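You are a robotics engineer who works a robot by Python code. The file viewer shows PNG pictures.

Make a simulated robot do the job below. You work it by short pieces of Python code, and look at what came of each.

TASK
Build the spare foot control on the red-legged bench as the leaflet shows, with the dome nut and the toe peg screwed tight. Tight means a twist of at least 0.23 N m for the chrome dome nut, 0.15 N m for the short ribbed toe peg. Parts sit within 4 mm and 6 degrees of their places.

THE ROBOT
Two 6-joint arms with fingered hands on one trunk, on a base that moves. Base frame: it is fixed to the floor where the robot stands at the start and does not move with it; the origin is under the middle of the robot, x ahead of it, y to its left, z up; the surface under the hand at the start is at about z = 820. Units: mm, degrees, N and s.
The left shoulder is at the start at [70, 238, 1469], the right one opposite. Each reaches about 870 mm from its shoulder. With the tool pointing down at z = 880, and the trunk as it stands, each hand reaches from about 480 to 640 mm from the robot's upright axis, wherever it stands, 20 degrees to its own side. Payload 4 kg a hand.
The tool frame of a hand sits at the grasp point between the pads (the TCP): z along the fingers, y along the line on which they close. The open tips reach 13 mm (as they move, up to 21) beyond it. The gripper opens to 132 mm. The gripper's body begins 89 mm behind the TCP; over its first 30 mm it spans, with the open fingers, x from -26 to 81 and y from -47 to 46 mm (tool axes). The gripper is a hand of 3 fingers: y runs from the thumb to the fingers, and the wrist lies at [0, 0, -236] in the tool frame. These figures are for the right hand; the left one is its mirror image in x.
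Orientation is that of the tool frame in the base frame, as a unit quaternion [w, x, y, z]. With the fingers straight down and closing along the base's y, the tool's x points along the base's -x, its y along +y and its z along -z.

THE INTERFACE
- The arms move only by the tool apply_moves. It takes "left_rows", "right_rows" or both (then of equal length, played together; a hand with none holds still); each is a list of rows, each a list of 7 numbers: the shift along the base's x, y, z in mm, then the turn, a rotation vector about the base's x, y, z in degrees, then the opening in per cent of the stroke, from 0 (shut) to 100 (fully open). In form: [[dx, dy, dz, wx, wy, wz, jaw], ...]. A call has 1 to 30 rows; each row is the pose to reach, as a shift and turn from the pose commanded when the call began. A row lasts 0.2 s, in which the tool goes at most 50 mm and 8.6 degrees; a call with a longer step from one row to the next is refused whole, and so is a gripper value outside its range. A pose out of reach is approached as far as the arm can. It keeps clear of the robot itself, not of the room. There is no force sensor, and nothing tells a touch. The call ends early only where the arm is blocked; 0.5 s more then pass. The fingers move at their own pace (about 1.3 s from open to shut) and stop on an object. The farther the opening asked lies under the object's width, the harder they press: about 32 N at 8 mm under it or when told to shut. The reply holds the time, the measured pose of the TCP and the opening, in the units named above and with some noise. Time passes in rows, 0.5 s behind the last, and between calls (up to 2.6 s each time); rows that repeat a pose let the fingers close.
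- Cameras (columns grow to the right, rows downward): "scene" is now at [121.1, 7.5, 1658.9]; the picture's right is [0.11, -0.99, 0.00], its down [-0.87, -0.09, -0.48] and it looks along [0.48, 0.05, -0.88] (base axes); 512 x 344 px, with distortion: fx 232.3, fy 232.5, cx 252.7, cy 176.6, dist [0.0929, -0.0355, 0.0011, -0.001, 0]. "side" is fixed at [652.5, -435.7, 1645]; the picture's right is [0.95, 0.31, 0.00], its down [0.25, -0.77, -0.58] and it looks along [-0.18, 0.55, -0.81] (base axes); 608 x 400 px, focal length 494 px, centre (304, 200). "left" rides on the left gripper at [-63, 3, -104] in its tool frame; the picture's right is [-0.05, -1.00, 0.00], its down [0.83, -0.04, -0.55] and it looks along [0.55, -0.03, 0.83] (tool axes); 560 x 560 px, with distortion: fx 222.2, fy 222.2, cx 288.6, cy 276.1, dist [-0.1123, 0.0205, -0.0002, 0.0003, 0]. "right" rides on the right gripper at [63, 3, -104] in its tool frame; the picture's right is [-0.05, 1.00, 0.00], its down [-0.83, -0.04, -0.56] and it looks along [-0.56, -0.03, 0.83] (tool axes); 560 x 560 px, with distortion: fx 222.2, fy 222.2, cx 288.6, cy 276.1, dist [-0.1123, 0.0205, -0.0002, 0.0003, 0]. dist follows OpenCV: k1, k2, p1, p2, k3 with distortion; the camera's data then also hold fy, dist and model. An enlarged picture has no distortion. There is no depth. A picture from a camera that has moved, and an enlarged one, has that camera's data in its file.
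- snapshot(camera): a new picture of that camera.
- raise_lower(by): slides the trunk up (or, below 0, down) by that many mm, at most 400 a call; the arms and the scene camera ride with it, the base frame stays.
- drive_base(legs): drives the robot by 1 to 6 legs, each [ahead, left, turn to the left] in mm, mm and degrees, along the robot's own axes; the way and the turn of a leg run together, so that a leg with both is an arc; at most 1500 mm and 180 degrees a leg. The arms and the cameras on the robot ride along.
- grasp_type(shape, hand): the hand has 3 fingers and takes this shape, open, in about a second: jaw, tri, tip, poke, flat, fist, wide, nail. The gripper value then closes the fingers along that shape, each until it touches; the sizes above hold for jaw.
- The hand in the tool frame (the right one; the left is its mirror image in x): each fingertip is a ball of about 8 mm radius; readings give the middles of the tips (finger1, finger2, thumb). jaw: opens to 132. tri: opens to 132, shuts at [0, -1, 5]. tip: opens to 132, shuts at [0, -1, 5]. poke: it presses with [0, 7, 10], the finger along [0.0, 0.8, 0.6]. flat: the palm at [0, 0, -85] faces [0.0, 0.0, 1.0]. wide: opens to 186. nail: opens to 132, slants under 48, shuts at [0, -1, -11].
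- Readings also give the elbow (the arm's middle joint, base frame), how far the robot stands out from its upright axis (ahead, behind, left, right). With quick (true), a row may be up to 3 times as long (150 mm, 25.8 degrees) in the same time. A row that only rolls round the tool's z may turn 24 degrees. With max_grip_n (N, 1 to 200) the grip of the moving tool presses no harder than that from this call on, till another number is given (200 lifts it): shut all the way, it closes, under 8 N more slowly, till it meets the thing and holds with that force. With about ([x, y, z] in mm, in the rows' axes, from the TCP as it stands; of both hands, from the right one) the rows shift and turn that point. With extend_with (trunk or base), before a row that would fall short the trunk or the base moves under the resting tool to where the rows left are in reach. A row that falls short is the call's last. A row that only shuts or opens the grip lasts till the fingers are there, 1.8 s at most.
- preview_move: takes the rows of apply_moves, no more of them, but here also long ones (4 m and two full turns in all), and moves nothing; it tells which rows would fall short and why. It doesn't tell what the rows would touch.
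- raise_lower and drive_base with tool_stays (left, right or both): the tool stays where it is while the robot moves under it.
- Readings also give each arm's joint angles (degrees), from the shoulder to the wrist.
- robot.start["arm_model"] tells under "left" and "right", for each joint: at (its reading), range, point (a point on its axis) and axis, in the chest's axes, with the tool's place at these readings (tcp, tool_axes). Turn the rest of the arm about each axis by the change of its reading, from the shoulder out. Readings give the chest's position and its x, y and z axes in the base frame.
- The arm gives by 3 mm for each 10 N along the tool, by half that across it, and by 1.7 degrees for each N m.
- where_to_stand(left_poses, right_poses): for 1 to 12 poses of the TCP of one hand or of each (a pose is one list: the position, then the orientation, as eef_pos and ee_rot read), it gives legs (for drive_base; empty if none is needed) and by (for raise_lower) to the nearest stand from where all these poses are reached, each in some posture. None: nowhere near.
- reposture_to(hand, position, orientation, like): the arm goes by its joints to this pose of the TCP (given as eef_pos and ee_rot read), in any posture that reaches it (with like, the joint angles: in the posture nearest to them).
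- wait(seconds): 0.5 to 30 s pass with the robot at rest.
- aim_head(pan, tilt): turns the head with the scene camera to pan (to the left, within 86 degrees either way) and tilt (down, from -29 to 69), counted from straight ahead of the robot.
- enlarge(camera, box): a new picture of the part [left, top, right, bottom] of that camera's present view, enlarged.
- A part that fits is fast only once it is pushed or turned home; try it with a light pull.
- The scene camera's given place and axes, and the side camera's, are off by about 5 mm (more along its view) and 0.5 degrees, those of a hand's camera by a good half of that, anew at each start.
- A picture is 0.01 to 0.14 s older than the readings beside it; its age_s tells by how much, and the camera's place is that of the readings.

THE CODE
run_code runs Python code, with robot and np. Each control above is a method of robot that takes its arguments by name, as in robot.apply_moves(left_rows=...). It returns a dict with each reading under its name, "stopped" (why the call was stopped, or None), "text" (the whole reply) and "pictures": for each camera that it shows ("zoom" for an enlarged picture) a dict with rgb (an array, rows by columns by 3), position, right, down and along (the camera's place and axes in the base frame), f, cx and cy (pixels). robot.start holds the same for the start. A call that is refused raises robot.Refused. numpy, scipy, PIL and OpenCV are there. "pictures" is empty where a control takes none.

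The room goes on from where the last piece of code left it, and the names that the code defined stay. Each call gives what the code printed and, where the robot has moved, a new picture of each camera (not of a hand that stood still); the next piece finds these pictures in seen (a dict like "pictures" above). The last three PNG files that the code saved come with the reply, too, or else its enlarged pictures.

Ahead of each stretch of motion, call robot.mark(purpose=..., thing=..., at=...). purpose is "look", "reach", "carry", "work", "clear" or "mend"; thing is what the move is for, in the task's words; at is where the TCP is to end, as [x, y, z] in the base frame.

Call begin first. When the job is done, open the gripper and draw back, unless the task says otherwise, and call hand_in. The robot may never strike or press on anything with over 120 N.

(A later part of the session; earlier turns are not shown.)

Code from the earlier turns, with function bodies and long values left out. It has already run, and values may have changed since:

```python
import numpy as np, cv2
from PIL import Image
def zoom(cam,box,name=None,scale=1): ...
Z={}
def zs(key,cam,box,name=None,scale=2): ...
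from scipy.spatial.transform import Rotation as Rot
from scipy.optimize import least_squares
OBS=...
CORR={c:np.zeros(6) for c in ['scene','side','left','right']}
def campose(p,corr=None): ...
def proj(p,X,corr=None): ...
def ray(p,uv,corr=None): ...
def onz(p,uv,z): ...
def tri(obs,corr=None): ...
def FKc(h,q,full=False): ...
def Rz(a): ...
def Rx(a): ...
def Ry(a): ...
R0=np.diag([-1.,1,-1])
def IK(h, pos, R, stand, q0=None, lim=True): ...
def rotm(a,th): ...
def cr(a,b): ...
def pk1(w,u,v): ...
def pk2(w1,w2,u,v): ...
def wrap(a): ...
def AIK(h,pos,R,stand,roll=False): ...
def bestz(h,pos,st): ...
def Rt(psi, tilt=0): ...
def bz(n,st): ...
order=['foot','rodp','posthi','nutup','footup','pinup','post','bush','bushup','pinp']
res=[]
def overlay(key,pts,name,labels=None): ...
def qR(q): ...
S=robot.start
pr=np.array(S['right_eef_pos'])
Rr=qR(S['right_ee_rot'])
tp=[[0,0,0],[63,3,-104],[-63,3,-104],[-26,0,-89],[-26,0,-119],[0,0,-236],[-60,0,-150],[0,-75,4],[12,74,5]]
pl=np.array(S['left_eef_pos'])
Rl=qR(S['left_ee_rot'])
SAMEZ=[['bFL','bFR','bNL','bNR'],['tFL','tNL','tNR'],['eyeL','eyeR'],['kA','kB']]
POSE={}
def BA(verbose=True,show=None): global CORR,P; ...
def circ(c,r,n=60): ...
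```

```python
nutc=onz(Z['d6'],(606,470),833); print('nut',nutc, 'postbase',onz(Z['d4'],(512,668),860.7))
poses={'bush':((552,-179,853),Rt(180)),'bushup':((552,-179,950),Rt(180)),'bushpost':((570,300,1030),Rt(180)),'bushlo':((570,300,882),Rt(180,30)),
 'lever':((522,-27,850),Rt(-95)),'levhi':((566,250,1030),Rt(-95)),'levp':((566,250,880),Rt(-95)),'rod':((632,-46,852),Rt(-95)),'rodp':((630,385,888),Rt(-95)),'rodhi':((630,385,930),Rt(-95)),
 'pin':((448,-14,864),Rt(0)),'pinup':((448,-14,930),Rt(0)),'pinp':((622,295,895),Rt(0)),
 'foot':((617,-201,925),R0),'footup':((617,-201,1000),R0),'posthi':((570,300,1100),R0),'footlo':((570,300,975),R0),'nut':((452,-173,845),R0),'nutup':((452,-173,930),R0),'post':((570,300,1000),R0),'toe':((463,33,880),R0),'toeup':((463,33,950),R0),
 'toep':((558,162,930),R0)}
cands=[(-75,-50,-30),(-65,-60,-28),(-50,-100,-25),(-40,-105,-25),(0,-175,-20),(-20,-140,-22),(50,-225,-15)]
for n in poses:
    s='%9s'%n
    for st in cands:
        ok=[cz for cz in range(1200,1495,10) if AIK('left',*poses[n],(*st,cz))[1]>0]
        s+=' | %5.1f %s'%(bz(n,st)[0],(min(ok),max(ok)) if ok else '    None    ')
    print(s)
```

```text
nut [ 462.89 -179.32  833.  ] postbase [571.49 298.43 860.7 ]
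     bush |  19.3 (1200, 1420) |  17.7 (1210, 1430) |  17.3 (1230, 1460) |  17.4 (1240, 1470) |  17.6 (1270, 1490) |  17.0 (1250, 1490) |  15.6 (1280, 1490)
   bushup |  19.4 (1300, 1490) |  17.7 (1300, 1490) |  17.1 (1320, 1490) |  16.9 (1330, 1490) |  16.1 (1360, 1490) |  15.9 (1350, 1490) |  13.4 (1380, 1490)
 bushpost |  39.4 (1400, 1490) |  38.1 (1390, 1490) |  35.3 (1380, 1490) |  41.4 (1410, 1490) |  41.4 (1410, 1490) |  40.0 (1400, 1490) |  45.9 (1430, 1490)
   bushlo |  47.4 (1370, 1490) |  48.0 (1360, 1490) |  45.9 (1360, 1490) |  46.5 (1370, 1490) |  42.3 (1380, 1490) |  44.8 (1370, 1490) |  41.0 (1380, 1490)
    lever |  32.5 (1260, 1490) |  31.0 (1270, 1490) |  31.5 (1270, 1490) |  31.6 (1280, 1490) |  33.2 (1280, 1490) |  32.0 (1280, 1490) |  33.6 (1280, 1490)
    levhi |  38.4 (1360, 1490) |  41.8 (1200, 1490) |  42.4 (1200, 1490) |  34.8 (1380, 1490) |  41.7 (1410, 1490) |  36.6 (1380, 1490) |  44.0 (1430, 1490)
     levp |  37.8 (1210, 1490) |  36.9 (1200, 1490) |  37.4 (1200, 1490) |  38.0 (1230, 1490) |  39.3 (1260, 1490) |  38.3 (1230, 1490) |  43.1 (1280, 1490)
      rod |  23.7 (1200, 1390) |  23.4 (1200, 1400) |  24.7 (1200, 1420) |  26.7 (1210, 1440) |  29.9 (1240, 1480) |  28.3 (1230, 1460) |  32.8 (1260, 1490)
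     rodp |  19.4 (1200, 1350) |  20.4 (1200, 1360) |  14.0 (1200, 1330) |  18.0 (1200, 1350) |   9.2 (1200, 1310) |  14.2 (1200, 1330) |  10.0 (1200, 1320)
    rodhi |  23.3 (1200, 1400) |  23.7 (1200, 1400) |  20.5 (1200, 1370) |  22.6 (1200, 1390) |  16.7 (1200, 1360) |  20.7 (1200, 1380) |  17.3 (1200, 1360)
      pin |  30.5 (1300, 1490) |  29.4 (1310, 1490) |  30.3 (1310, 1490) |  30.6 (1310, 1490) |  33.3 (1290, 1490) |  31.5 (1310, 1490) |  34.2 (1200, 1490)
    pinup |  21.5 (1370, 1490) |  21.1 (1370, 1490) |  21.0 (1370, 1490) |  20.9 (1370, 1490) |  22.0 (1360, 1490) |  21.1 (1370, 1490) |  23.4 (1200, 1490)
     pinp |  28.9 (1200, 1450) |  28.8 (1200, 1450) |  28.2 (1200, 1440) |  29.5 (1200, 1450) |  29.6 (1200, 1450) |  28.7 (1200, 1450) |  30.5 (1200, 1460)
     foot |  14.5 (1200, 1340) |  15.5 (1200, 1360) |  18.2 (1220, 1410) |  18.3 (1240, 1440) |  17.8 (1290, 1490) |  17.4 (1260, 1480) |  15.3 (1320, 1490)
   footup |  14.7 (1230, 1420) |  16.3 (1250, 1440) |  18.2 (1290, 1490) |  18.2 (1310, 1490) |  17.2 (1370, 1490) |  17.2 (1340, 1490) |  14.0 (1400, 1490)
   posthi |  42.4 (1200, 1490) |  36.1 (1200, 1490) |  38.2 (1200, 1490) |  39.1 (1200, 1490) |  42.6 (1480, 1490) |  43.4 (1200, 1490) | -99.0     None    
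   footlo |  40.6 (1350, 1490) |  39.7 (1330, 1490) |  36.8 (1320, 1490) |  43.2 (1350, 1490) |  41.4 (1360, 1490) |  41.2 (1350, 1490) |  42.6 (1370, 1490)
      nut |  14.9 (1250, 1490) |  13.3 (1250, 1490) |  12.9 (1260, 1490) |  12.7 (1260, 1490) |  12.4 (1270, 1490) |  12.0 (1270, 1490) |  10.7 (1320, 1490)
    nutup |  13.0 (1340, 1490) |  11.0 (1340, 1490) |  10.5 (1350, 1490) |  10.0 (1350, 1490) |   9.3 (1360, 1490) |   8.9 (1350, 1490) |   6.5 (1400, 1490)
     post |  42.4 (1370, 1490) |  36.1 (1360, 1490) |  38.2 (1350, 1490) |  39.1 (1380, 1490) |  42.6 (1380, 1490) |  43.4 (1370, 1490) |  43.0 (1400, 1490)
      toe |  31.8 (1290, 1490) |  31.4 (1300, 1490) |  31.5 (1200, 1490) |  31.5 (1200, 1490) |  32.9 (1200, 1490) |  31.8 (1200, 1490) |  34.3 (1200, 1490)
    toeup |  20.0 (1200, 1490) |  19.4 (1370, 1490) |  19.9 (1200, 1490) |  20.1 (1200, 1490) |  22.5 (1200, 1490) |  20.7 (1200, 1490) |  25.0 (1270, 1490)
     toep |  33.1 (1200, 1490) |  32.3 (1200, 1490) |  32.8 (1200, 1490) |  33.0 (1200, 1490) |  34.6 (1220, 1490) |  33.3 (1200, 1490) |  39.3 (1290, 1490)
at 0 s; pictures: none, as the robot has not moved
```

```python
th=np.radians(-26.5)
V=np.array([[np.sin(th)/th,-(1-np.cos(th))/th],[(1-np.cos(th))/th,np.sin(th)/th]])
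leg=np.linalg.solve(V,[-48,-85]); print(leg)
robot.mark(purpose='reach',thing='brass bush',at=[597,-118,1106])
L=robot.drive_base(legs=[[float(leg[0]),float(leg[1]),-26.5]])
print(L['text'])
```

```text
[-27.48 -94.58]
t: 2.3
left_eef_pos: [596.2, -120.3, 1105.1]
left_ee_rot: [-0.001, 0.23, 0.973, 0.0]
left_grip_width: 131.8
left_shape: jaw
left_fingertips: [[-11.5, 74.5, 5.2], [11.7, 74.0, 4.3], [-0.5, -74.5, 3.7]]
left_joint angles: [38.0, 2.9, 0.0, 77.5, 2.6, -115.5, 89.4]
left_elbow: [327.0, 11.8, 1234.7]
right_eef_pos: [283.5, -469.9, 986.5]
right_ee_rot: [0.0, 0.23, 0.973, 0.0]
right_grip_width: 132.0
right_shape: jaw
right_fingertips: [[12.0, 74.1, 4.7], [-12.1, 73.5, 5.5], [-0.4, -74.9, 4.5]]
right_joint angles: [10.4, -8.0, 0.0, 96.5, -8.2, -106.8, -90.9]
right_elbow: [7.2, -330.1, 1162.6]
trunk travel left (down, up): [-914.0, 26.0]
robot x, y, heading: [-51.6, -84.3, -26.7]
stands out: [679.0, 265.0, 341.0, 301.0]
chest position: [-44.7, -87.5, 1468.4]
chest axes: [[0.8938, -0.4485, -0.0025], [0.4485, 0.8938, 0.0008], [0.0019, -0.0019, 1.0]]
head pan, tilt: [6.0, 61.3]
at 2 s; pictures: scene, right, left, side
```

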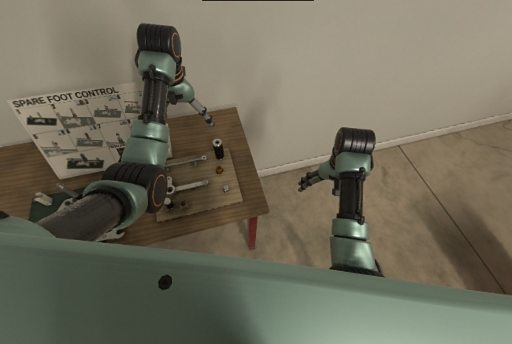

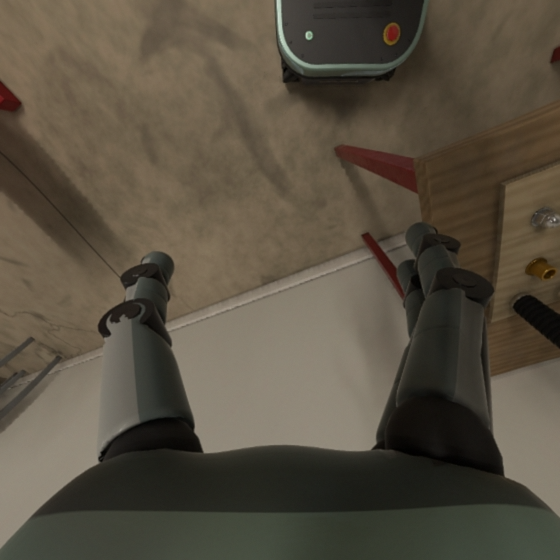

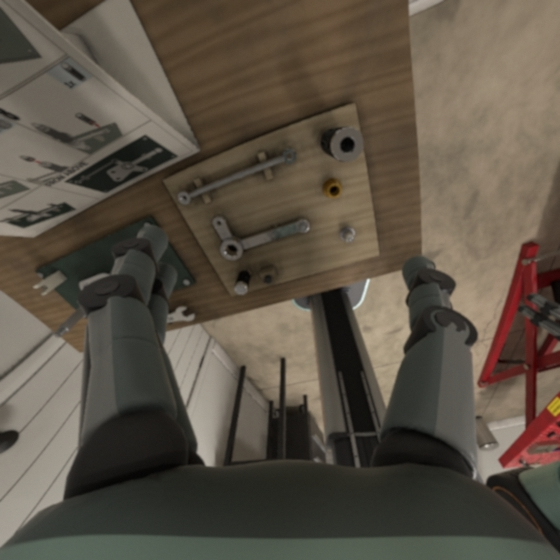

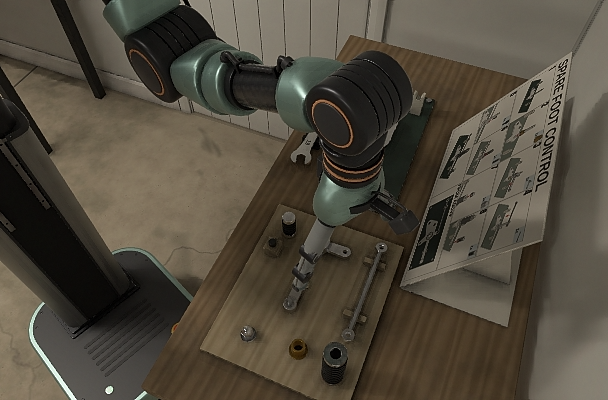

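```python
GRP=[1]
def zl(key,box,name=None,scale=2):
    p=zs(key,'left',box,name,scale); p['grp']=GRP[0]; return p
def boxat(cam,X,half,src=None):
    p=src or robot.snapshot(camera=cam)['pictures'][cam]
    R=np.array([p['right'],p['down'],p['along']]); x=R@(np.array(X,float)-np.array(p['position'])); a,b=x[0]/x[2],x[1]/x[2]
    r2=a*a+b*b; k=p.get('dist') or [0]*5; s=1+k[0]*r2+k[1]*r2*r2
    u,v=p['f']*a*s+p['cx'],p['f']*b*s+p['cy']; H,W=p['rgb'].shape[:2]
    hy=half*H/W
    u=min(max(u,half),W-half); v=min(max(v,hy),H-hy)
    return [round(u-half),round(v-hy),round(u+half),round(v+hy)]
zl('l3',[265,115,385,255],'a.png'); zl('l4',[160,165,300,305],'b.png')
for k in ['l3','l4']:
    print(k,{n:np.round(proj(Z[k],P[n]),1).tolist() for n in P if (0<proj(Z[k],P[n])).all() and (proj(Z[k],P[n])<1120).all()})
```

```text
l3 {'bush': [616.6, 648.9], 'eyeR': [285.9, 379.4], 'foot': [729.2, 277.7], 'stud': [397.1, 929.7]}
l4 {'bNR': [253.4, 944.4], 'eyeL': [228.3, 292.5], 'hub': [604.4, 702.1], 'lhole': [508.6, 493.5], 'pin': [883.9, 927.7], 'tFL': [43.3, 139.0], 'tNL': [609.4, 1050.7], 'toe': [676.7, 996.9]}
at 2 s; pictures: a.png, b.png
```

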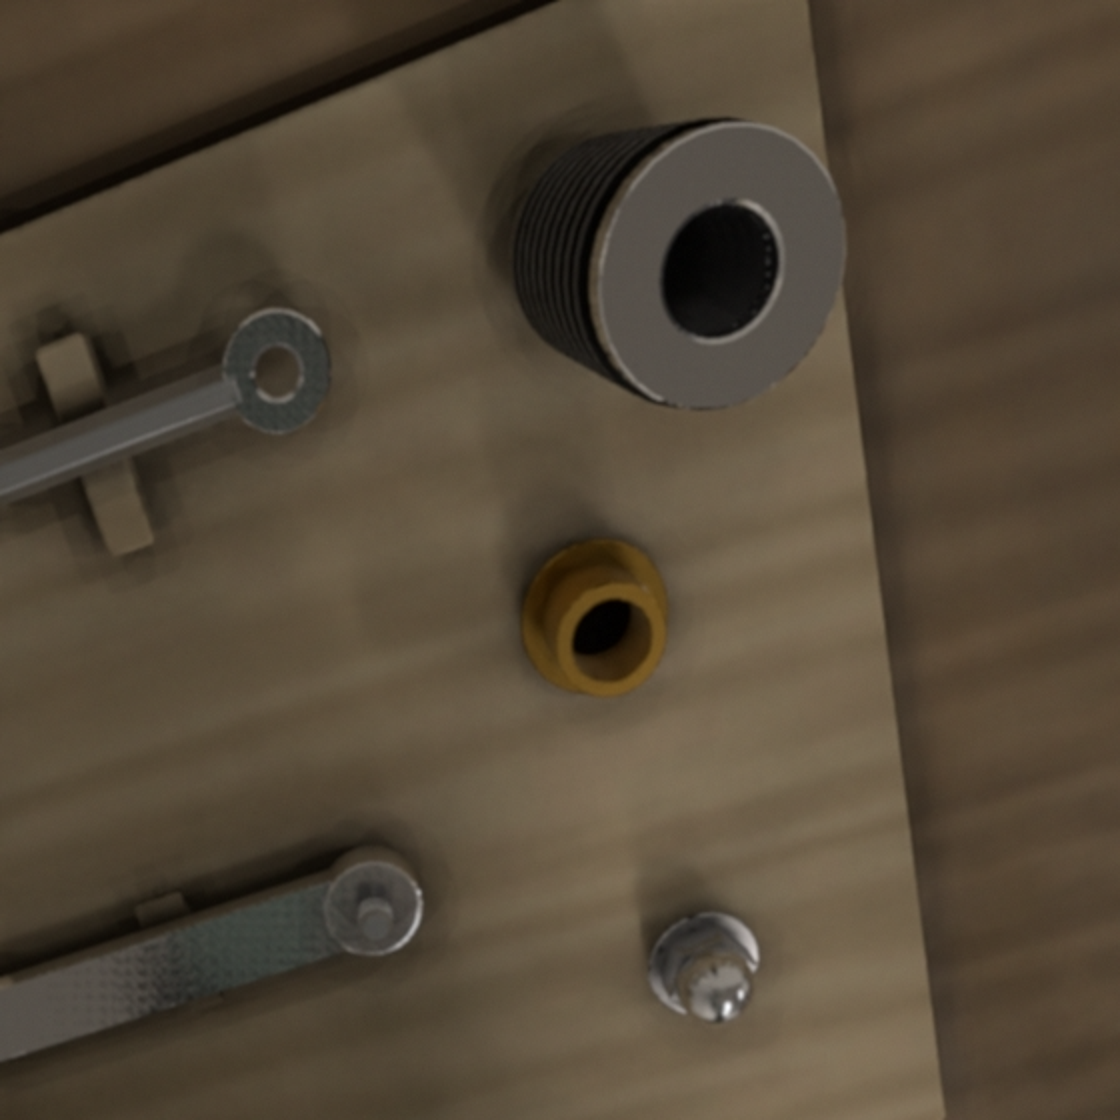

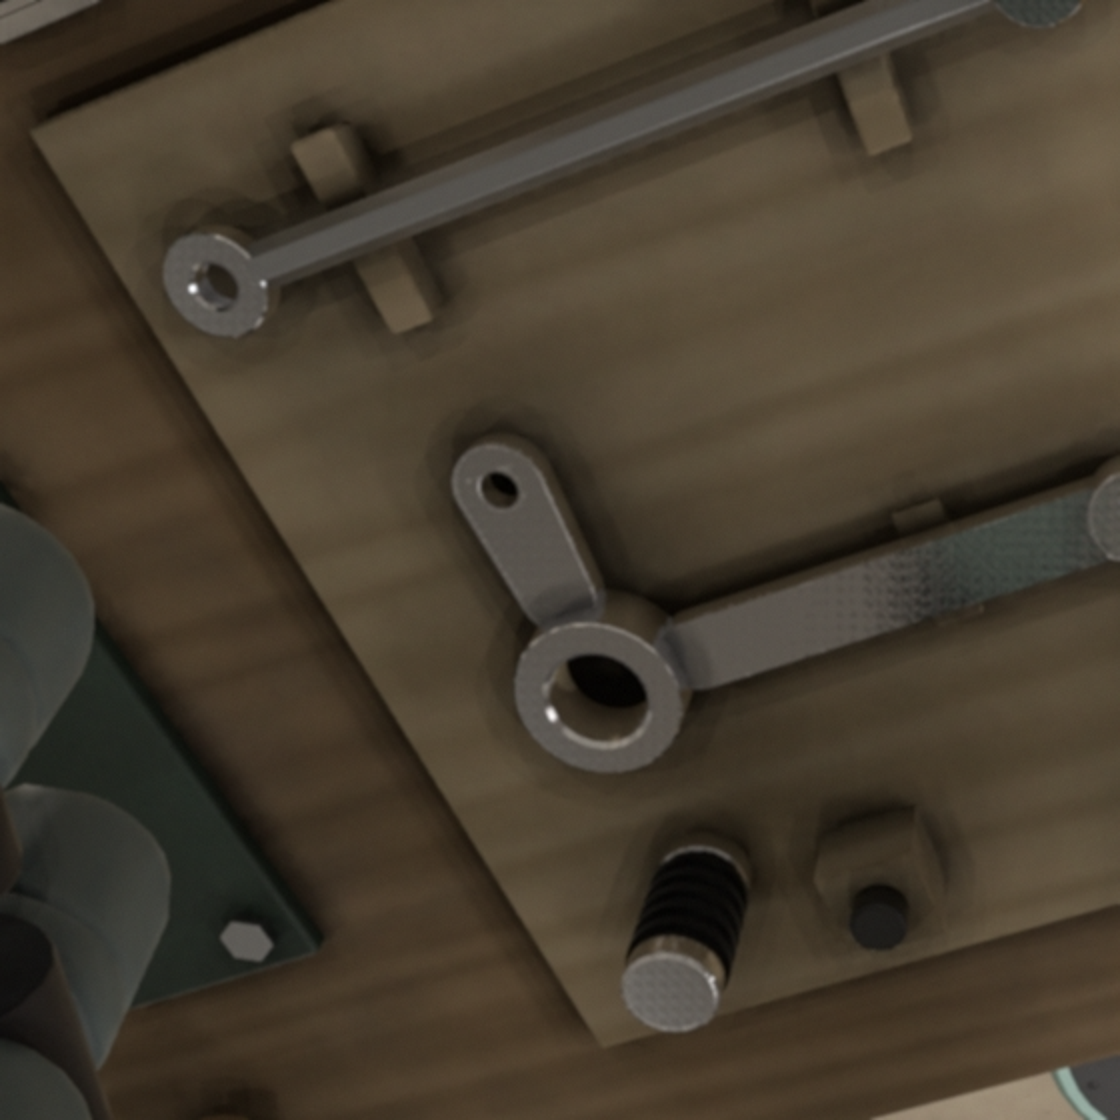

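```python
from scipy.ndimage import map_coordinates, gaussian_filter
def fitc(key,c0,r,w=0.8,pol=0,arc=(0,360),fixr=False,ch=None,it=3):
    p=Z[key]; im=p['rgb'].astype(float)
    g=im.mean(2) if ch is None else im@np.array(ch,float)
    g=gaussian_filter(g,0.8)
    c=np.array(c0,float); t=np.radians(np.linspace(arc[0],arc[1],90,endpoint=False)); d=np.c_[np.cos(t),np.sin(t),0*t]
    r0=r
    for k in range(it):
        s=np.linspace(-w,w,41)
        X=c+d[:,None,:]*(r+s)[None,:,None]
        u=proj(p,X)/p['scale']-0.5
        v=map_coordinates(g,[u[...,1],u[...,0]],order=3,mode='nearest')
        gr=np.gradient(v,axis=1); gr=np.abs(gr) if pol==0 else gr*pol
        j=gr[:,1:-1].argmax(1)+1; wt=np.clip(gr[np.arange(len(t)),j],0,None); wt=np.sqrt(np.minimum(wt/ (np.median(wt)+1e-9),1.5))
        E=c+d*(r+s[j])[:,None]
        f=lambda x:(np.hypot(E[:,0]-x[0],E[:,1]-x[1])-(r0 if fixr else x[2]))*wt
        so=least_squares(f,[c[0],c[1],r],loss='cauchy',f_scale=0.12)
        c[:2]=so.x[:2]; r=r0 if fixr else so.x[2]
        w=max(w*0.7,0.35)
    return c,r,float(np.median(np.abs(so.fun)))
def addc(key,name,uv,z,r,**kw):
    c,rr,e=fitc(key,onz(Z[key],uv,z) if uv is not None else P[name],r,**kw)
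    u=proj(Z[key],c); OBS.setdefault(key,{})[name]=tuple(u)
    print(key,name,c,'r %.2f e %.2f'%(rr,e),u); return c,rr
addc('l3','bush',(611,640),856,8.5,pol=1)
addc('l3','foot',(722,268),937,8.6,pol=1)
addc('l3','eyeR',(277,371),851.8,10.5)
addc('l4','eyeL',(215,284),851.8,10.5,pol=-1)
addc('l4','hub',(598,696),851.5,19.8,pol=-1)
addc('l4','lhole',(499,489),843.9,4.2,pol=1)
addc('l4','toe',(671,990),887.3,12,pol=-1)
OBS['l4'].update(bNR=(247,941),tFL=(32,132),tNL=(604,1047),pin=(879,924))
OBS['l3'].update(stud=(375,920))
addc('d5','bush',(340,252),856,8.5); addc('d5','foot',(800,350),937,8.6,pol=1); addc('d5','eyeR',(956,118),851.8,10.5,pol=-1)
for n in ['bush','foot','eyeR']: del OBS['d0'][n]
OBS['d4']=dict(bNL=(492,60),bFL=(1111,229),kB=(657,452),kA=(488,308))
addc('d4','bhole',(200,652),860.7,5.2,pol=1)
for n in OBS['d4']: del OBS['d1'][n]
del OBS['d0']['tNL']
```

```text
l3 bush [ 553.27 -178.37  856.  ] r 8.24 e 0.05 [612.14 641.31]
l3 foot [ 618.   -199.84  937.  ] r 8.21 e 0.04 [719.78 272.27]
l3 eyeR [ 625.99 -134.43  851.8 ] r 10.75 e 0.05 [277.25 372.39]
l4 eyeL [641.96  45.15 851.8 ] r 10.50 e 0.08 [216.12 285.6 ]
l4 hub [527.82  24.19 851.5 ] r 20.07 e 0.07 [598.46 699.25]
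l4 lhole [579.47  19.9  843.9 ] r 4.08 e 0.04 [499.64 490.52]
l4 toe [465.49  33.83 887.3 ] r 11.94 e 0.13 [670.64 992.76]
d5 bush [ 551.84 -179.45  856.  ] r 8.21 e 0.05 [339.15 252.24]
d5 foot [ 616.94 -201.11  937.  ] r 8.22 e 0.02 [799.6  352.66]
d5 eyeR [ 624.31 -135.56  851.8 ] r 10.49 e 0.04 [955.87 117.96]
d4 bhole [514.69 284.65 860.7 ] r 5.39 e 0.03 [199.64 652.5 ]
at 2 s; pictures: none, as the robot has not moved
```

```python
GS={0:np.array([1.5,1.5,1.5,.2,.2,.2])}
def BA(verbose=True,show=None):
    global CORR,P
    names=sorted({n for o in OBS.values() for n in o})
    names=[n for n in names if sum(n in o for o in OBS.values())>=2]
    X0=np.array([tri([(k,o[n]) for k,o in OBS.items() if n in o]) for n in names])
    cams=['scene','side','left','right']
    sig={'scene':[4,4,6,.4,.4,.4],'side':[4,4,6,.4,.4,.4],'left':[2,2,3,.25,.25,.25],'right':[2.5,2.5,3,.3,.3,.3]}
    grp=sorted({Z[k].get('grp',0) for k in OBS if Z[k]['cam']=='left'})
    ng=len(grp)
    pre={}
    for k,o in OBS.items():
        ns=[n for n in o if n in names]
        if ns:
            p=Z[k]; C,R=campose(p,{p['cam']:np.zeros(6)})
            pre[k]=(C,R,[names.index(n) for n in ns],np.array([o[n] for n in ns],float),ns,max(1.0,p['f']*p['scale']/1500))
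    def unpack(x):
        return {c:x[6*i:6*i+6] for i,c in enumerate(cams)},{g:x[24+6*i:30+6*i] for i,g in enumerate(grp)},x[24+6*ng:].reshape(-1,3)
    def rk(k,corr,G,X):
        p=Z[k];C,R,idx,uv,ns,sg=pre[k]; c=corr[p['cam']]+(G[p.get('grp',0)] if p['cam']=='left' else 0)
        w=np.radians(c[3:]);K=np.array([[0,-w[2],w[1]],[w[2],0,-w[0]],[-w[1],w[0],0]])
        x=(X[idx]-C-R@c[:3])@(R@(np.eye(3)+K+K@K/2))
        return (p['f']*x[:,:2]/x[:,2:]+[p['cx'],p['cy']])*p['scale']-uv
    def res(x):
        corr,G,X=unpack(x); r=[]
        for k in pre: r.append(rk(k,corr,G,X).ravel()/pre[k][5])
        for c in cams: r.append(corr[c]/sig[c])
        for g in grp: r.append(G[g]/GS.get(g,np.array([.25,.25,.25,.06,.06,.06])))
        for s in SAMEZ:
            z=X[[names.index(n) for n in s if n in names],2]
            if len(z)>1: r.append((z-z.mean())/0.1)
        return np.concatenate(r)
    s=least_squares(res,np.r_[np.concatenate([CORR[c] for c in cams]),np.zeros(6*ng),X0.ravel()],loss='soft_l1',f_scale=2)
    CORR,G,X=unpack(s.x); POSE.clear(); POSE.update(G)
    P={n:X[i] for i,n in enumerate(names)}
    if verbose:
        for c in cams: print(c,CORR[c])
        for g in grp: print('grp',g,G[g])
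        E={k:dict(zip(pre[k][4],np.round(rk(k,CORR,G,X),1).tolist())) for k in pre}
        for n in names:
            if show is None or n in show: print(n,P[n],{k:E[k][n] for k in E if n in E[k]})
BA()
```

```text
scene [ 1.02  2.6  -7.48  0.16  0.35 -0.61]
side [-3.44  1.08  1.61  0.12 -0.11  0.23]
left [ 0.39 -0.1   1.83  0.06 -0.1   0.22]
right [ 1.29  4.3   1.32  0.26  0.33 -0.15]
grp 0 [-0.11 -0.12 -0.26  0.14 -0.09 -0.05]
grp 1 [ 0.01  0.    0.02 -0.01  0.    0.02]
bFL [659.77 479.55 835.81] {'l0': [0.2, -0.0], 'd4': [1.3, -3.0]}
bFR [630.14 147.35 835.82] {'d1': [-0.4, -1.0], 'l0': [-1.2, 0.2], 'l1': [1.2, -0.9], 's0': [0.0, 0.9], 's1': [-0.2, 1.2], 'r0': [-0.0, -0.0]}
bNL [526.33 491.24 835.81] {'l0': [0.3, -0.3], 'd4': [-0.9, -3.3]}
bNR [497.23 159.2  835.81] {'d1': [-0.0, -0.2], 'l0': [0.7, 0.2], 's1': [-0.7, 0.7], 'l4': [-0.3, -0.2]}
bhole [515.74 284.61 861.02] {'l0': [0.1, -0.1], 's1': [0.1, 0.4], 'd4': [1.1, -1.1]}
bush [ 552.69 -178.98  856.57] {'l1': [0.5, -0.1], 'r0': [-1.1, -0.4], 'l3': [-1.0, 0.1], 'd5': [-2.0, -0.7]}
eyeL [641.01  43.89 852.72] {'d0': [-0.1, 0.8], 'l1': [-0.3, -1.1], 's0': [0.1, -0.5], 's1': [-0.5, -0.3], 'l4': [0.6, 0.7]}
eyeR [ 625.37 -135.15  852.7 ] {'l1': [0.8, 0.2], 's0': [-0.2, 0.2], 'r0': [0.2, -0.9], 'l3': [-0.4, -0.0], 'd5': [-0.0, -0.1]}
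foot [ 617.68 -200.35  938.27] {'s0': [0.2, -0.1], 'r0': [-0.0, -0.3], 'l3': [0.1, -0.2], 'd5': [-0.7, -2.9]}
hub [527.47  23.13 852.37] {'d0': [-0.2, 0.5], 'l1': [0.3, 1.3], 's0': [-0.7, 0.7], 'l4': [-0.7, -0.9]}
kA [547.03 384.3  865.29] {'l0': [-1.0, 0.8], 's1': [1.0, -1.1], 'd4': [-0.7, 6.2]}
kB [586.84 356.01 865.29] {'l0': [-0.2, 0.3], 's1': [-0.5, -0.7], 'd4': [-0.3, 5.2]}
lhole [578.99  18.55 845.09] {'d0': [-0.7, -1.0], 'l1': [-0.0, 0.4], 's0': [-0.3, -0.1], 's1': [-0.0, -0.1], 'l4': [0.0, -0.7]}
pin [449.03 -13.4  864.96] {'d0': [-0.0, 1.8], 's0': [0.8, 0.5], 'r0': [0.6, -0.0], 'l4': [-0.3, -0.2]}
post [ 571.25  299.58 1000.1 ] {'d1': [1.6, -0.7], 'l0': [0.4, -0.0], 's1': [-0.8, 0.8]}
stud [ 514.5  -113.38  855.13] {'l1': [-1.6, -2.3], 'r0': [1.2, 2.9], 'l3': [10.0, 1.0]}
tFL [680.95  69.39 832.75] {'d0': [0.5, 0.9], 'l1': [-0.3, 0.3], 's0': [0.7, -0.9], 's1': [0.1, -0.5], 'l4': [-0.1, 0.2]}
tNL [423.51  91.39 832.75] {'d1': [-0.2, -1.1], 'l0': [-0.8, 0.7], 'l1': [0.5, -0.9], 's0': [1.3, -0.2], 's1': [-0.1, -0.7], 'r0': [-0.0, -0.4], 'l4': [-0.1, -0.1]}
tNR [ 396.15 -225.38  832.76] {'d0': [1.3, 0.8], 'l1': [-0.7, 1.2], 'r0': [-0.3, 0.2]}
toe [464.95  32.88 888.14] {'d0': [-0.8, -0.8], 's0': [-0.2, -0.5], 's1': [0.2, 0.2], 'r0': [-0.4, 0.1], 'l4': [-0.2, 0.2]}
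at 2 s; pictures: none, as the robot has not moved
```

```python
del OBS['l3']['stud']; 
for k in OBS: OBS[k].pop('stud',None)
RC0=None
def toolR(L):
    return qR(L['left_ee_rot'])
def yaw_of(R):
    v=-R[:,0]; return np.degrees(np.arctan2(v[1],v[0]))
def show(L):
    R=toolR(L)
    print('t',L.get('t'),'stop',L['stopped'],'pos',L['left_eef_pos'],'cmd',CMD['p'],'yaw %.2f'%yaw_of(R),'zaxis',np.round(R[:,2],3).tolist(),'w',L['left_grip_width'])
    print('  tips',L['left_fingertips'],'q',L['left_joint angles'],'chest z',L['chest position'][2])
CMD=dict(p=np.array(L['left_eef_pos'],float),psi=-26.6,tilt=0.,g=132.)
def rows_from(states):
    R0_=Rt(CMD['psi'],CMD['tilt']); rows=[]
    for s in states:
        rv=Rot.from_matrix(Rt(s[3],s[4])@R0_.T).as_rotvec(degrees=True)
        rows.append([*map(float,np.round(np.array(s[:3])-CMD['p'],3)),*map(float,np.round(rv,4)),float(np.clip(s[5]/1.32,0,100))])
    return rows
def cur(): return np.r_[CMD['p'],CMD['psi'],CMD['tilt'],CMD['g']]
def W(x=None,y=None,z=None,psi=None,tilt=None,g=None): return [x,y,z,psi,tilt,g]
def plan(wps,v=40,vr=20,vt=6,blend=1,ease=True):
    pts=[cur()]
    for w in wps: pts.append(np.array([pts[-1][i] if a is None else a for i,a in enumerate(w)],float))
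    pts=np.array(pts); d=np.diff(pts,axis=0); vs=np.broadcast_to(np.array(v,float),(len(d),))
    vrr=np.where(np.abs(d[:,4])>0,7,vr)
    T=np.maximum.reduce([np.linalg.norm(d[:,:3],axis=1)/vs,np.hypot(d[:,3]/vrr,d[:,4]/vt),np.full(len(d),1e-3)])
    tt=np.r_[0,np.cumsum(T)]; tot=tt[-1]
    n=int(np.ceil(tot+blend)); ts=np.arange(1,n+1)*(tot+blend)/n
    out=[]
    for t in ts:
        ss=np.clip(t-np.linspace(0,blend,11),0,tot)
        out.append([np.interp(ss,tt,pts[:,i]).mean() for i in range(6)])
    out[-1]=list(pts[-1]); return np.array(out)
def run(states,**kw):
    global L
    for i in range(0,len(states),30):
        st=states[i:i+30]
        L=robot.apply_moves(left_rows=rows_from(st),**kw)
        s=st[-1]; CMD.update(p=np.array(s[:3],float),psi=s[3],tilt=s[4],g=s[5]); GRP[0]+=1
        if L['stopped']: print('STOPPED',L['text'][:600]); break
    show(L); return L
def prev(states):
    r=robot.preview_move(left_rows=rows_from(states[:30])); print(r['text'][:700])
def trunk(by,**kw):
    global L
    L=robot.raise_lower(by=by,**kw)
    if not kw: CMD['p']=CMD['p']+[0,0,by]
    GRP[0]+=1; show(L)
robot.mark(purpose='reach',thing='brass bush',at=[553,-179,858])
trunk(-55)
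st=plan([W(553,-179,968,-190,0,46),W(z=900)],v=30)
print(st); prev(st)
```

```text
t 3.5 stop None pos [595.3, -119.9, 1050.5] cmd [ 596.2 -120.3 1050.1] yaw -26.60 zaxis [-0.002, -0.001, -1.0] w 131.8
  tips [[-11.5, 74.5, 5.2], [11.7, 74.0, 4.3], [-0.5, -74.5, 3.7]] q [38.0, 2.9, 0.0, 77.6, 2.6, -115.5, 89.4] chest z 1414.0
[[ 593.78 -123.59 1045.5   -35.75    0.    127.19]
 [ 588.76 -130.4  1035.97  -54.72    0.    117.2 ]
 [ 583.73 -137.25 1026.39  -73.78    0.    107.17]
 [ 578.69 -144.1  1016.82  -92.84    0.     97.13]
 [ 573.65 -150.95 1007.24 -111.91    0.     87.1 ]
 [ 568.61 -157.79  997.66 -130.97    0.     77.07]
 [ 563.57 -164.64  988.08 -150.03    0.     67.04]
 [ 558.53 -171.49  978.51 -169.09    0.     57.01]
 [ 553.99 -177.66  967.05 -186.26    0.     47.97]
 [ 553.   -179.    942.18 -190.      0.     46.  ]
 [ 553.   -179.    913.72 -190.      0.     46.  ]
 [ 553.   -179.    900.   -190.      0.     46.  ]]
every row is in reach
left fingertips at the last pose, as now bent (base frame): [[527.0, -249.0, 896.0], [551.0, -253.0, 896.0], [565.0, -104.0, 897.0]]
at 4 s; pictures: scene, right, left, side
```

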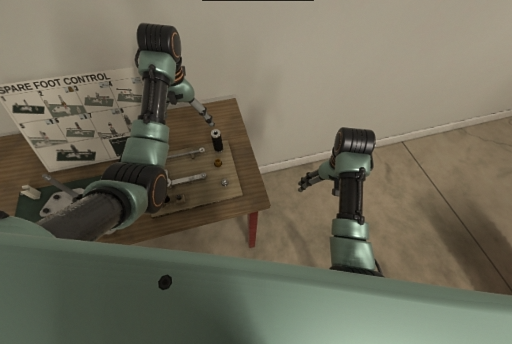

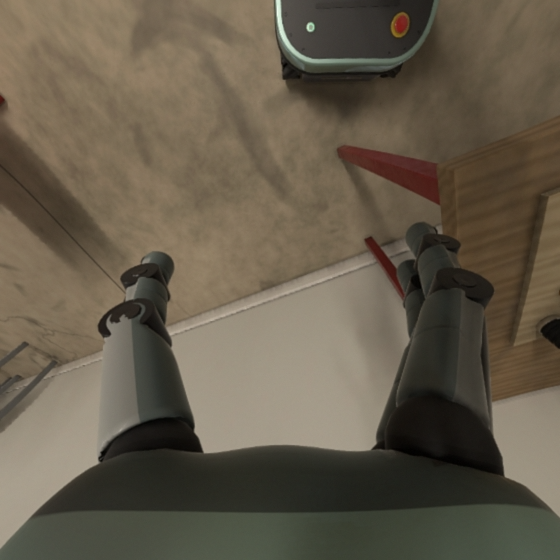

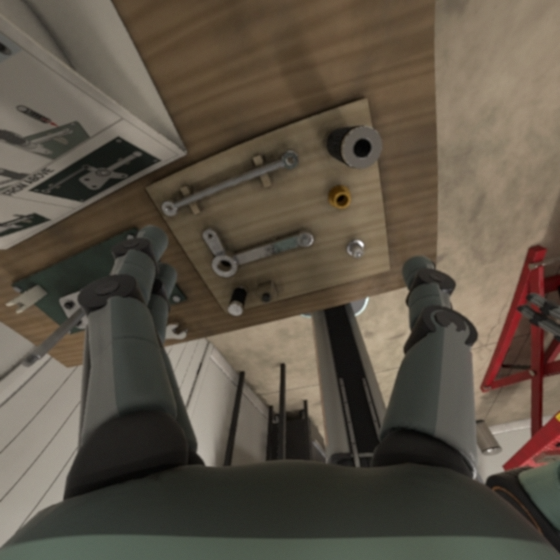

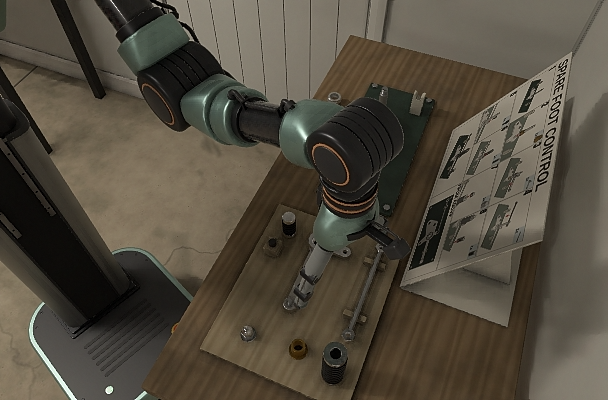

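```python
for i in range(4):
    r=robot.snapshot(camera='left'); p=r['pictures']['left']; print(p['position'],p['along'],p['right'],r.get('left_eef_pos'),r['text'][:100])
def autoz(key,names,half=None,name=None):
    # enlarged hand picture round the named points
    src=robot.snapshot(camera='left')['pictures']['left']
    X=np.mean([P[n] if isinstance(n,str) else n for n in names],0)
    return zl(key,boxat('left',X,half or 50,src),name)
CIRC=dict(bush=(8.2,1),foot=(8.2,1),eyeR=(10.5,0),eyeL=(10.5,0),hub=(20,0),lhole=(4.1,1),toe=(12,0))
def autoc(key,names,w=1.2):
    for n in names: addc(key,n,None,None,CIRC[n][0],pol=CIRC[n][1],w=w)
autoz('l5',['bush','foot','eyeR'],65,'a.png'); autoc('l5',['bush','foot','eyeR'])
autoz('l6',['hub','eyeL','toe'],75,'b.png'); autoc('l6',['hub','lhole','eyeL','toe'])
```

```text
[ 652.3 -143.3 1156.7] [-0.51  0.22 -0.83] [-0.4  -0.92 -0.  ] None taken
[ 652.3 -143.3 1156.7] [-0.51  0.22 -0.83] [-0.4  -0.92 -0.  ] None taken
[ 652.3 -143.3 1156.7] [-0.51  0.22 -0.83] [-0.4  -0.92 -0.  ] None taken
[ 652.3 -143.3 1156.7] [-0.51  0.22 -0.83] [-0.4  -0.92 -0.  ] None taken
Traceback (most recent call last):
  File "code21", line 12, in <module>
    autoz('l5',['bush','foot','eyeR'],65,'a.png'); autoc('l5',['bush','foot','eyeR'])
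    ~~~~~^^^^^^^^^^^^^^^^^^^^^^^^^^^^^^^^^^^^^^^^
  File "code21", line 8, in autoz
    return zl(key,boxat('left',X,half or 50,src),name)
                  ~~~~~^^^^^^^^^^^^^^^^^^^^^^^^^
  File "code17", line 8, in boxat
    r2=a*a+b*b; k=p.get('dist') or [0]*5; s=1+k[0]*r2+k[1]*r2*r2
                  ^^^^^^^^^^^^^^^^^^^^^^
ValueError: The truth value of an array with more than one element is ambiguous. Use a.any() or a.all()
at 4 s; pictures: none, as the robot has not moved
```

```python
def boxat(cam,X,half,src=None):
    p=src or robot.snapshot(camera=cam)['pictures'][cam]
    R=np.array([p['right'],p['down'],p['along']]); x=R@(np.array(X,float)-np.array(p['position'])); a,b=x[0]/x[2],x[1]/x[2]
    r2=a*a+b*b; k=p['dist'] if 'dist' in p else [0]*5; s=1+k[0]*r2+k[1]*r2*r2
    u,v=p['f']*a*s+p['cx'],p['f']*b*s+p['cy']; H,W_=p['rgb'].shape[:2]
    hy=half*H/W_
    u=min(max(u,half),W_-half); v=min(max(v,hy),H-hy)
    return [round(u-half),round(v-hy),round(u+half),round(v+hy)]
autoz('l5',['bush','foot','eyeR'],65); autoc('l5',['bush','foot','eyeR'])
autoz('l6',['hub','eyeL','toe'],75); autoc('l6',['hub','lhole','eyeL','toe'])
CMD['p']=np.array([595.8,-120.1,1050.3])
st=plan([W(553,-179,968,-190,0,46),W(z=900)],v=30)
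try: run(st)
except robot.Refused as e: print('refused',e)
```

```text
l5 bush [ 551.1  -177.25  856.57] r 8.32 e 0.03 [628.62 839.64]
l5 foot [ 616.13 -198.62  938.27] r 8.21 e 0.05 [803.96 401.43]
l5 eyeR [ 624.27 -133.36  852.7 ] r 10.37 e 0.07 [223.17 513.91]
l6 hub [525.54  25.38 852.37] r 20.09 e 0.05 [681.87 598.89]
l6 lhole [579.32  16.76 845.09] r 4.03 e 0.06 [585.54 371.18]
l6 eyeL [640.39  44.31 852.72] r 9.58 e 0.31 [271.99 171.19]
l6 toe [463.21  34.83 888.14] r 11.88 e 0.09 [758.42 902.89]
refused row 1 steps farther than a row can; nothing moved
at 4 s; pictures: scene, side, 043_zoom.png, 045_zoom.png
```

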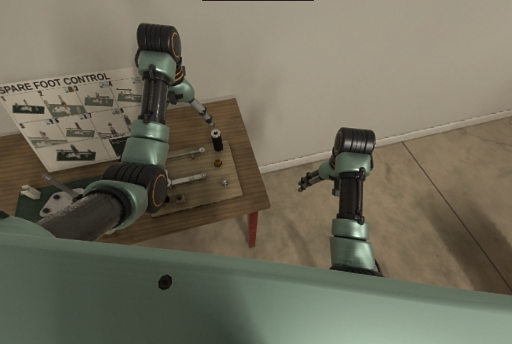

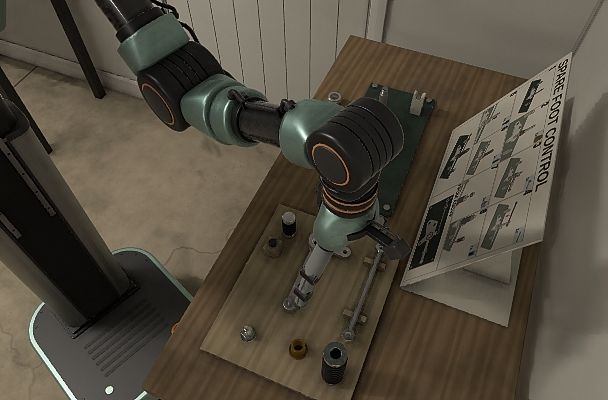

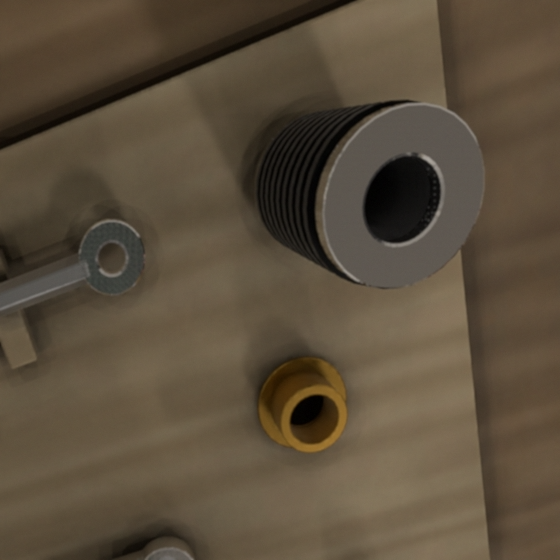

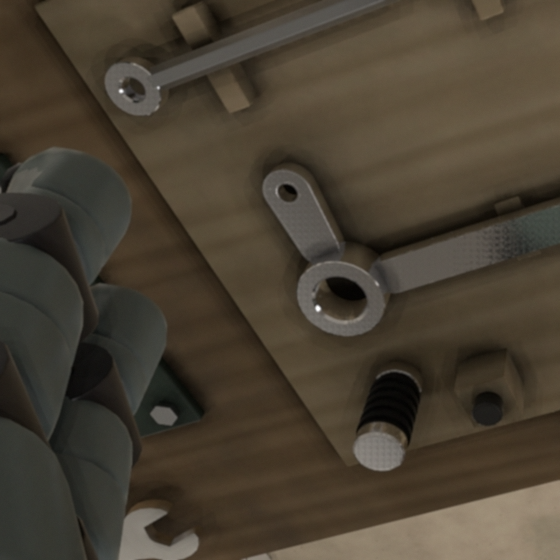

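```python
for k in ['l0','l1','l3','l4','l5','l6']:
    p=Z[k]; print(k,p['position'],np.array(p['along']).tolist(),np.array(p['right']).tolist(),p['age_s'])
print(seen.keys())
p=robot.snapshot(camera='left'); print(p.keys(), p['pictures']['left']['position'])
print(L['left_eef_pos'],L['left_ee_rot'])
for s in ['s0']: print(Z[s]['position'])
print(seen['scene']['position'],L['chest position'])
```

```text
l0 [ 654.6  261.7 1209.9] [-0.5557, -0.031, -0.8308] [0.0518, -0.9986, 0.0026] 0.025
l1 [ 654.6  261.7 1209.9] [-0.5557, -0.031, -0.8308] [0.0518, -0.9986, 0.0026] 0.025
l3 [ 653.2 -145.6 1210.7] [-0.509, 0.2239, -0.8311] [-0.4016, -0.9158, -0.0008] 0.041
l4 [ 653.2 -145.6 1210.7] [-0.509, 0.2239, -0.8311] [-0.4016, -0.9158, -0.0008] 0.041
l5 [ 652.3 -143.3 1156.7] [-0.5087, 0.2242, -0.8312] [-0.4017, -0.9158, -0.0011] 0.031
l6 [ 652.3 -143.3 1156.7] [-0.5087, 0.2242, -0.8312] [-0.4017, -0.9158, -0.0011] 0.031
dict_keys(['scene', 'right', 'left', 'side'])
dict_keys(['stopped', 'text', 'taken', 'pictures']) [ 652.3 -143.3 1156.7]
[595.3, -119.9, 1050.5] [-0.001, 0.23, 0.973, -0.001]
[ 121.1    7.5 1658.9]
[  63.1 -133.3 1604.7] [-45.0, -86.0, 1414.0]
at 4 s; pictures: none, as the robot has not moved
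```

```python
CAMT=np.array([-63.,3,-104])
LOG=[]
def camR(p):
    R=np.array([p['right'],p['down'],p['along']],float).T; U,_,Vt=np.linalg.svd(R); return U@Vt
RCT=qR(robot.start['left_ee_rot']).T@camR(Z['l0'])   # camera axes in the tool frame
def toolfromcam(p): return camR(p)@RCT.T
OFF=np.zeros(3)
def zl(key,box,name=None,scale=2,free=True):
    p=zs(key,'left',box,name,scale); p['grp']=GRP[0]
    R=toolfromcam(p); p['raw']=np.array(p['position']); p['R']=R
    a=p['raw']-R@CAMT; b=np.array(L['left_eef_pos']); c=CMD['p']+OFF
    p['tcp']=(a+b+2*c)/4 if free else (a+b)/2
    p['position']=p['tcp']+R@CAMT
    GS.setdefault(GRP[0],np.array([.5,.5,.5,.04,.04,.04]))
    return p
for k,b in (('l3',[596.2,-120.3,1105.1]),('l4',[596.2,-120.3,1105.1]),('l5',[595.3,-119.9,1050.5]),('l6',[595.3,-119.9,1050.5])):
    p=Z[k];R=toolfromcam(p); t=np.array([595.5,-119.5,1106.1 if k in('l3','l4') else 1051.3]); p['position']=t+R@CAMT; GS[p['grp']]=np.array([.5,.5,.5,.04,.04,.04])
del OBS['l6']['lhole'],OBS['l6']['eyeL']
CMD['p']=np.array([595.5,-119.5,1051.3])
def plan(wps,v=40,vr=8.4,vt=6,blend=1):
    pts=[cur()]
    for w in wps: pts.append(np.array([pts[-1][i] if a is None else a for i,a in enumerate(w)],float))
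    pts=np.array(pts); d=np.diff(pts,axis=0); vs=np.broadcast_to(np.array(v,float),(len(d),))
    T=np.maximum.reduce([np.linalg.norm(d[:,:3],axis=1)/vs,np.hypot(d[:,3]/vr,d[:,4]/vt),np.full(len(d),1e-3)])
    tt=np.r_[0,np.cumsum(T)]; tot=tt[-1]
    n=int(np.ceil(tot+blend)); ts=np.arange(1,n+1)*(tot+blend)/n
    out=[]
    for t in ts:
        ss=np.clip(t-np.linspace(0,blend,11),0,tot)
        out.append([np.interp(ss,tt,pts[:,i]).mean() for i in range(6)])
    out[-1]=list(pts[-1]); return np.array(out)
def show(L):
    R=toolR(L); d=np.array(L['left_eef_pos'])-CMD['p']
    dc=None
    if 'left' in L['pictures']:
        p=L['pictures']['left']; R=toolfromcam(p); dc=np.array(p['position'])-R@CAMT-CMD['p']
    LOG.append((CMD['p'].copy(),d,dc))
    e=Rot.from_matrix(R@Rt(CMD['psi'],CMD['tilt']).T).as_rotvec(degrees=True)
    print('t',L.get('t'),'stop',L['stopped'],'cmd',CMD['p'],'psi %.1f'%CMD['psi'],'d',d,'dcam',dc,'roterr',e,'w',L['left_grip_width'])
    print('  tips',L['left_fingertips'],'q',L['left_joint angles'],'chest z',L['chest position'][2])
st=plan([W(553,-179,966,-175,0,46),W(z=900,psi=-190)],v=30)
run(st);
```

```text
t 8.7 stop None cmd [ 553. -179.  900.] psi -190.0 d [-0.8 -0.4  0.4] dcam None roterr [ 0.1  -0.12  0.24] w 45.9
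  tips [[-11.5, 31.6, 4.6], [12.2, 31.0, 4.6], [0.2, -32.1, 3.3]] q [31.0, -6.0, 0.0, 61.1, -5.3, -92.0, -70.3] chest z 1414.0
at 9 s; pictures: scene, left, side
```

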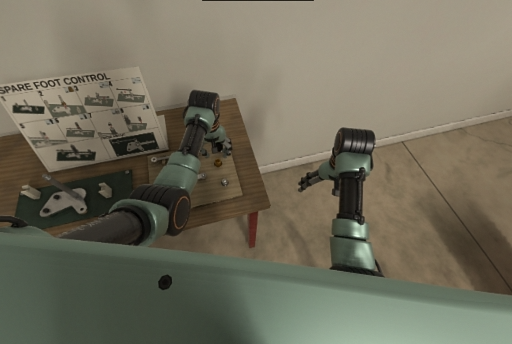

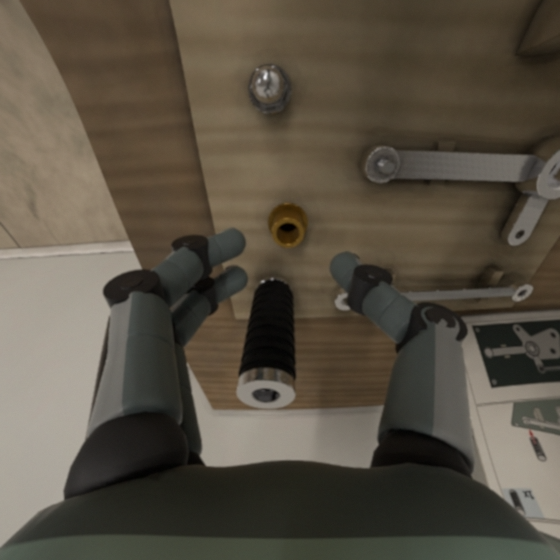

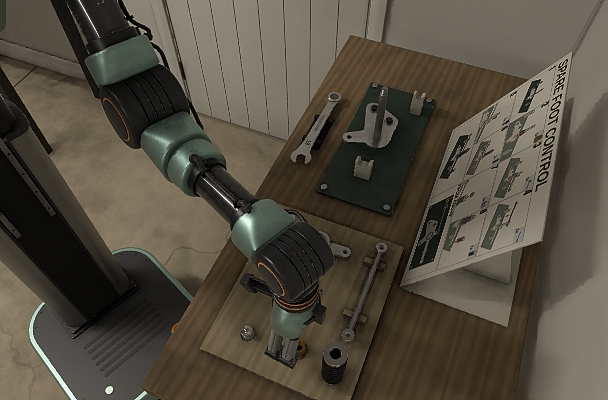

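```python
zl('l7',[240,180,340,280],'a.png'); print(Z['l7']['raw']-Z['l7']['position'], Rot.from_matrix(Z['l7']['R']@Rt(-190).T).as_rotvec(degrees=True))
zl('l8',[222,42,318,138],'b.png')
zl('l9',[350,110,560,320],'c.png')
zl('l10',[220,340,320,440])
addc('l7','bush',None,None,8.2,pol=1,w=1.5)
addc('l10','foot',None,None,17.3,w=1.5)
for k in ['l7','l9','l10']:
    print(k,{n:np.round(proj(Z[k],P[n]),1).tolist() for n in P if (0<proj(Z[k],P[n])).all() and (proj(Z[k],P[n])<1120).all()})
```

```text
[ 0.17 -0.16  0.38] [-0.02 -0.03  0.25]
l7 bush [ 552.48 -178.87  856.57] r 8.16 e 0.02 [536.8  612.56]
l10 foot [ 615.63 -199.63  938.27] r 17.41 e 0.16 [530.15 602.59]
l7 {'bush': [535.5, 615.9]}
l9 {'eyeL': [887.3, 961.5], 'lhole': [879.2, 670.3], 'stud': [168.0, 368.6], 'tFL': [828.2, 1027.7]}
l10 {'foot': [524.1, 622.1]}
at 9 s; pictures: a.png, b.png, c.png
```

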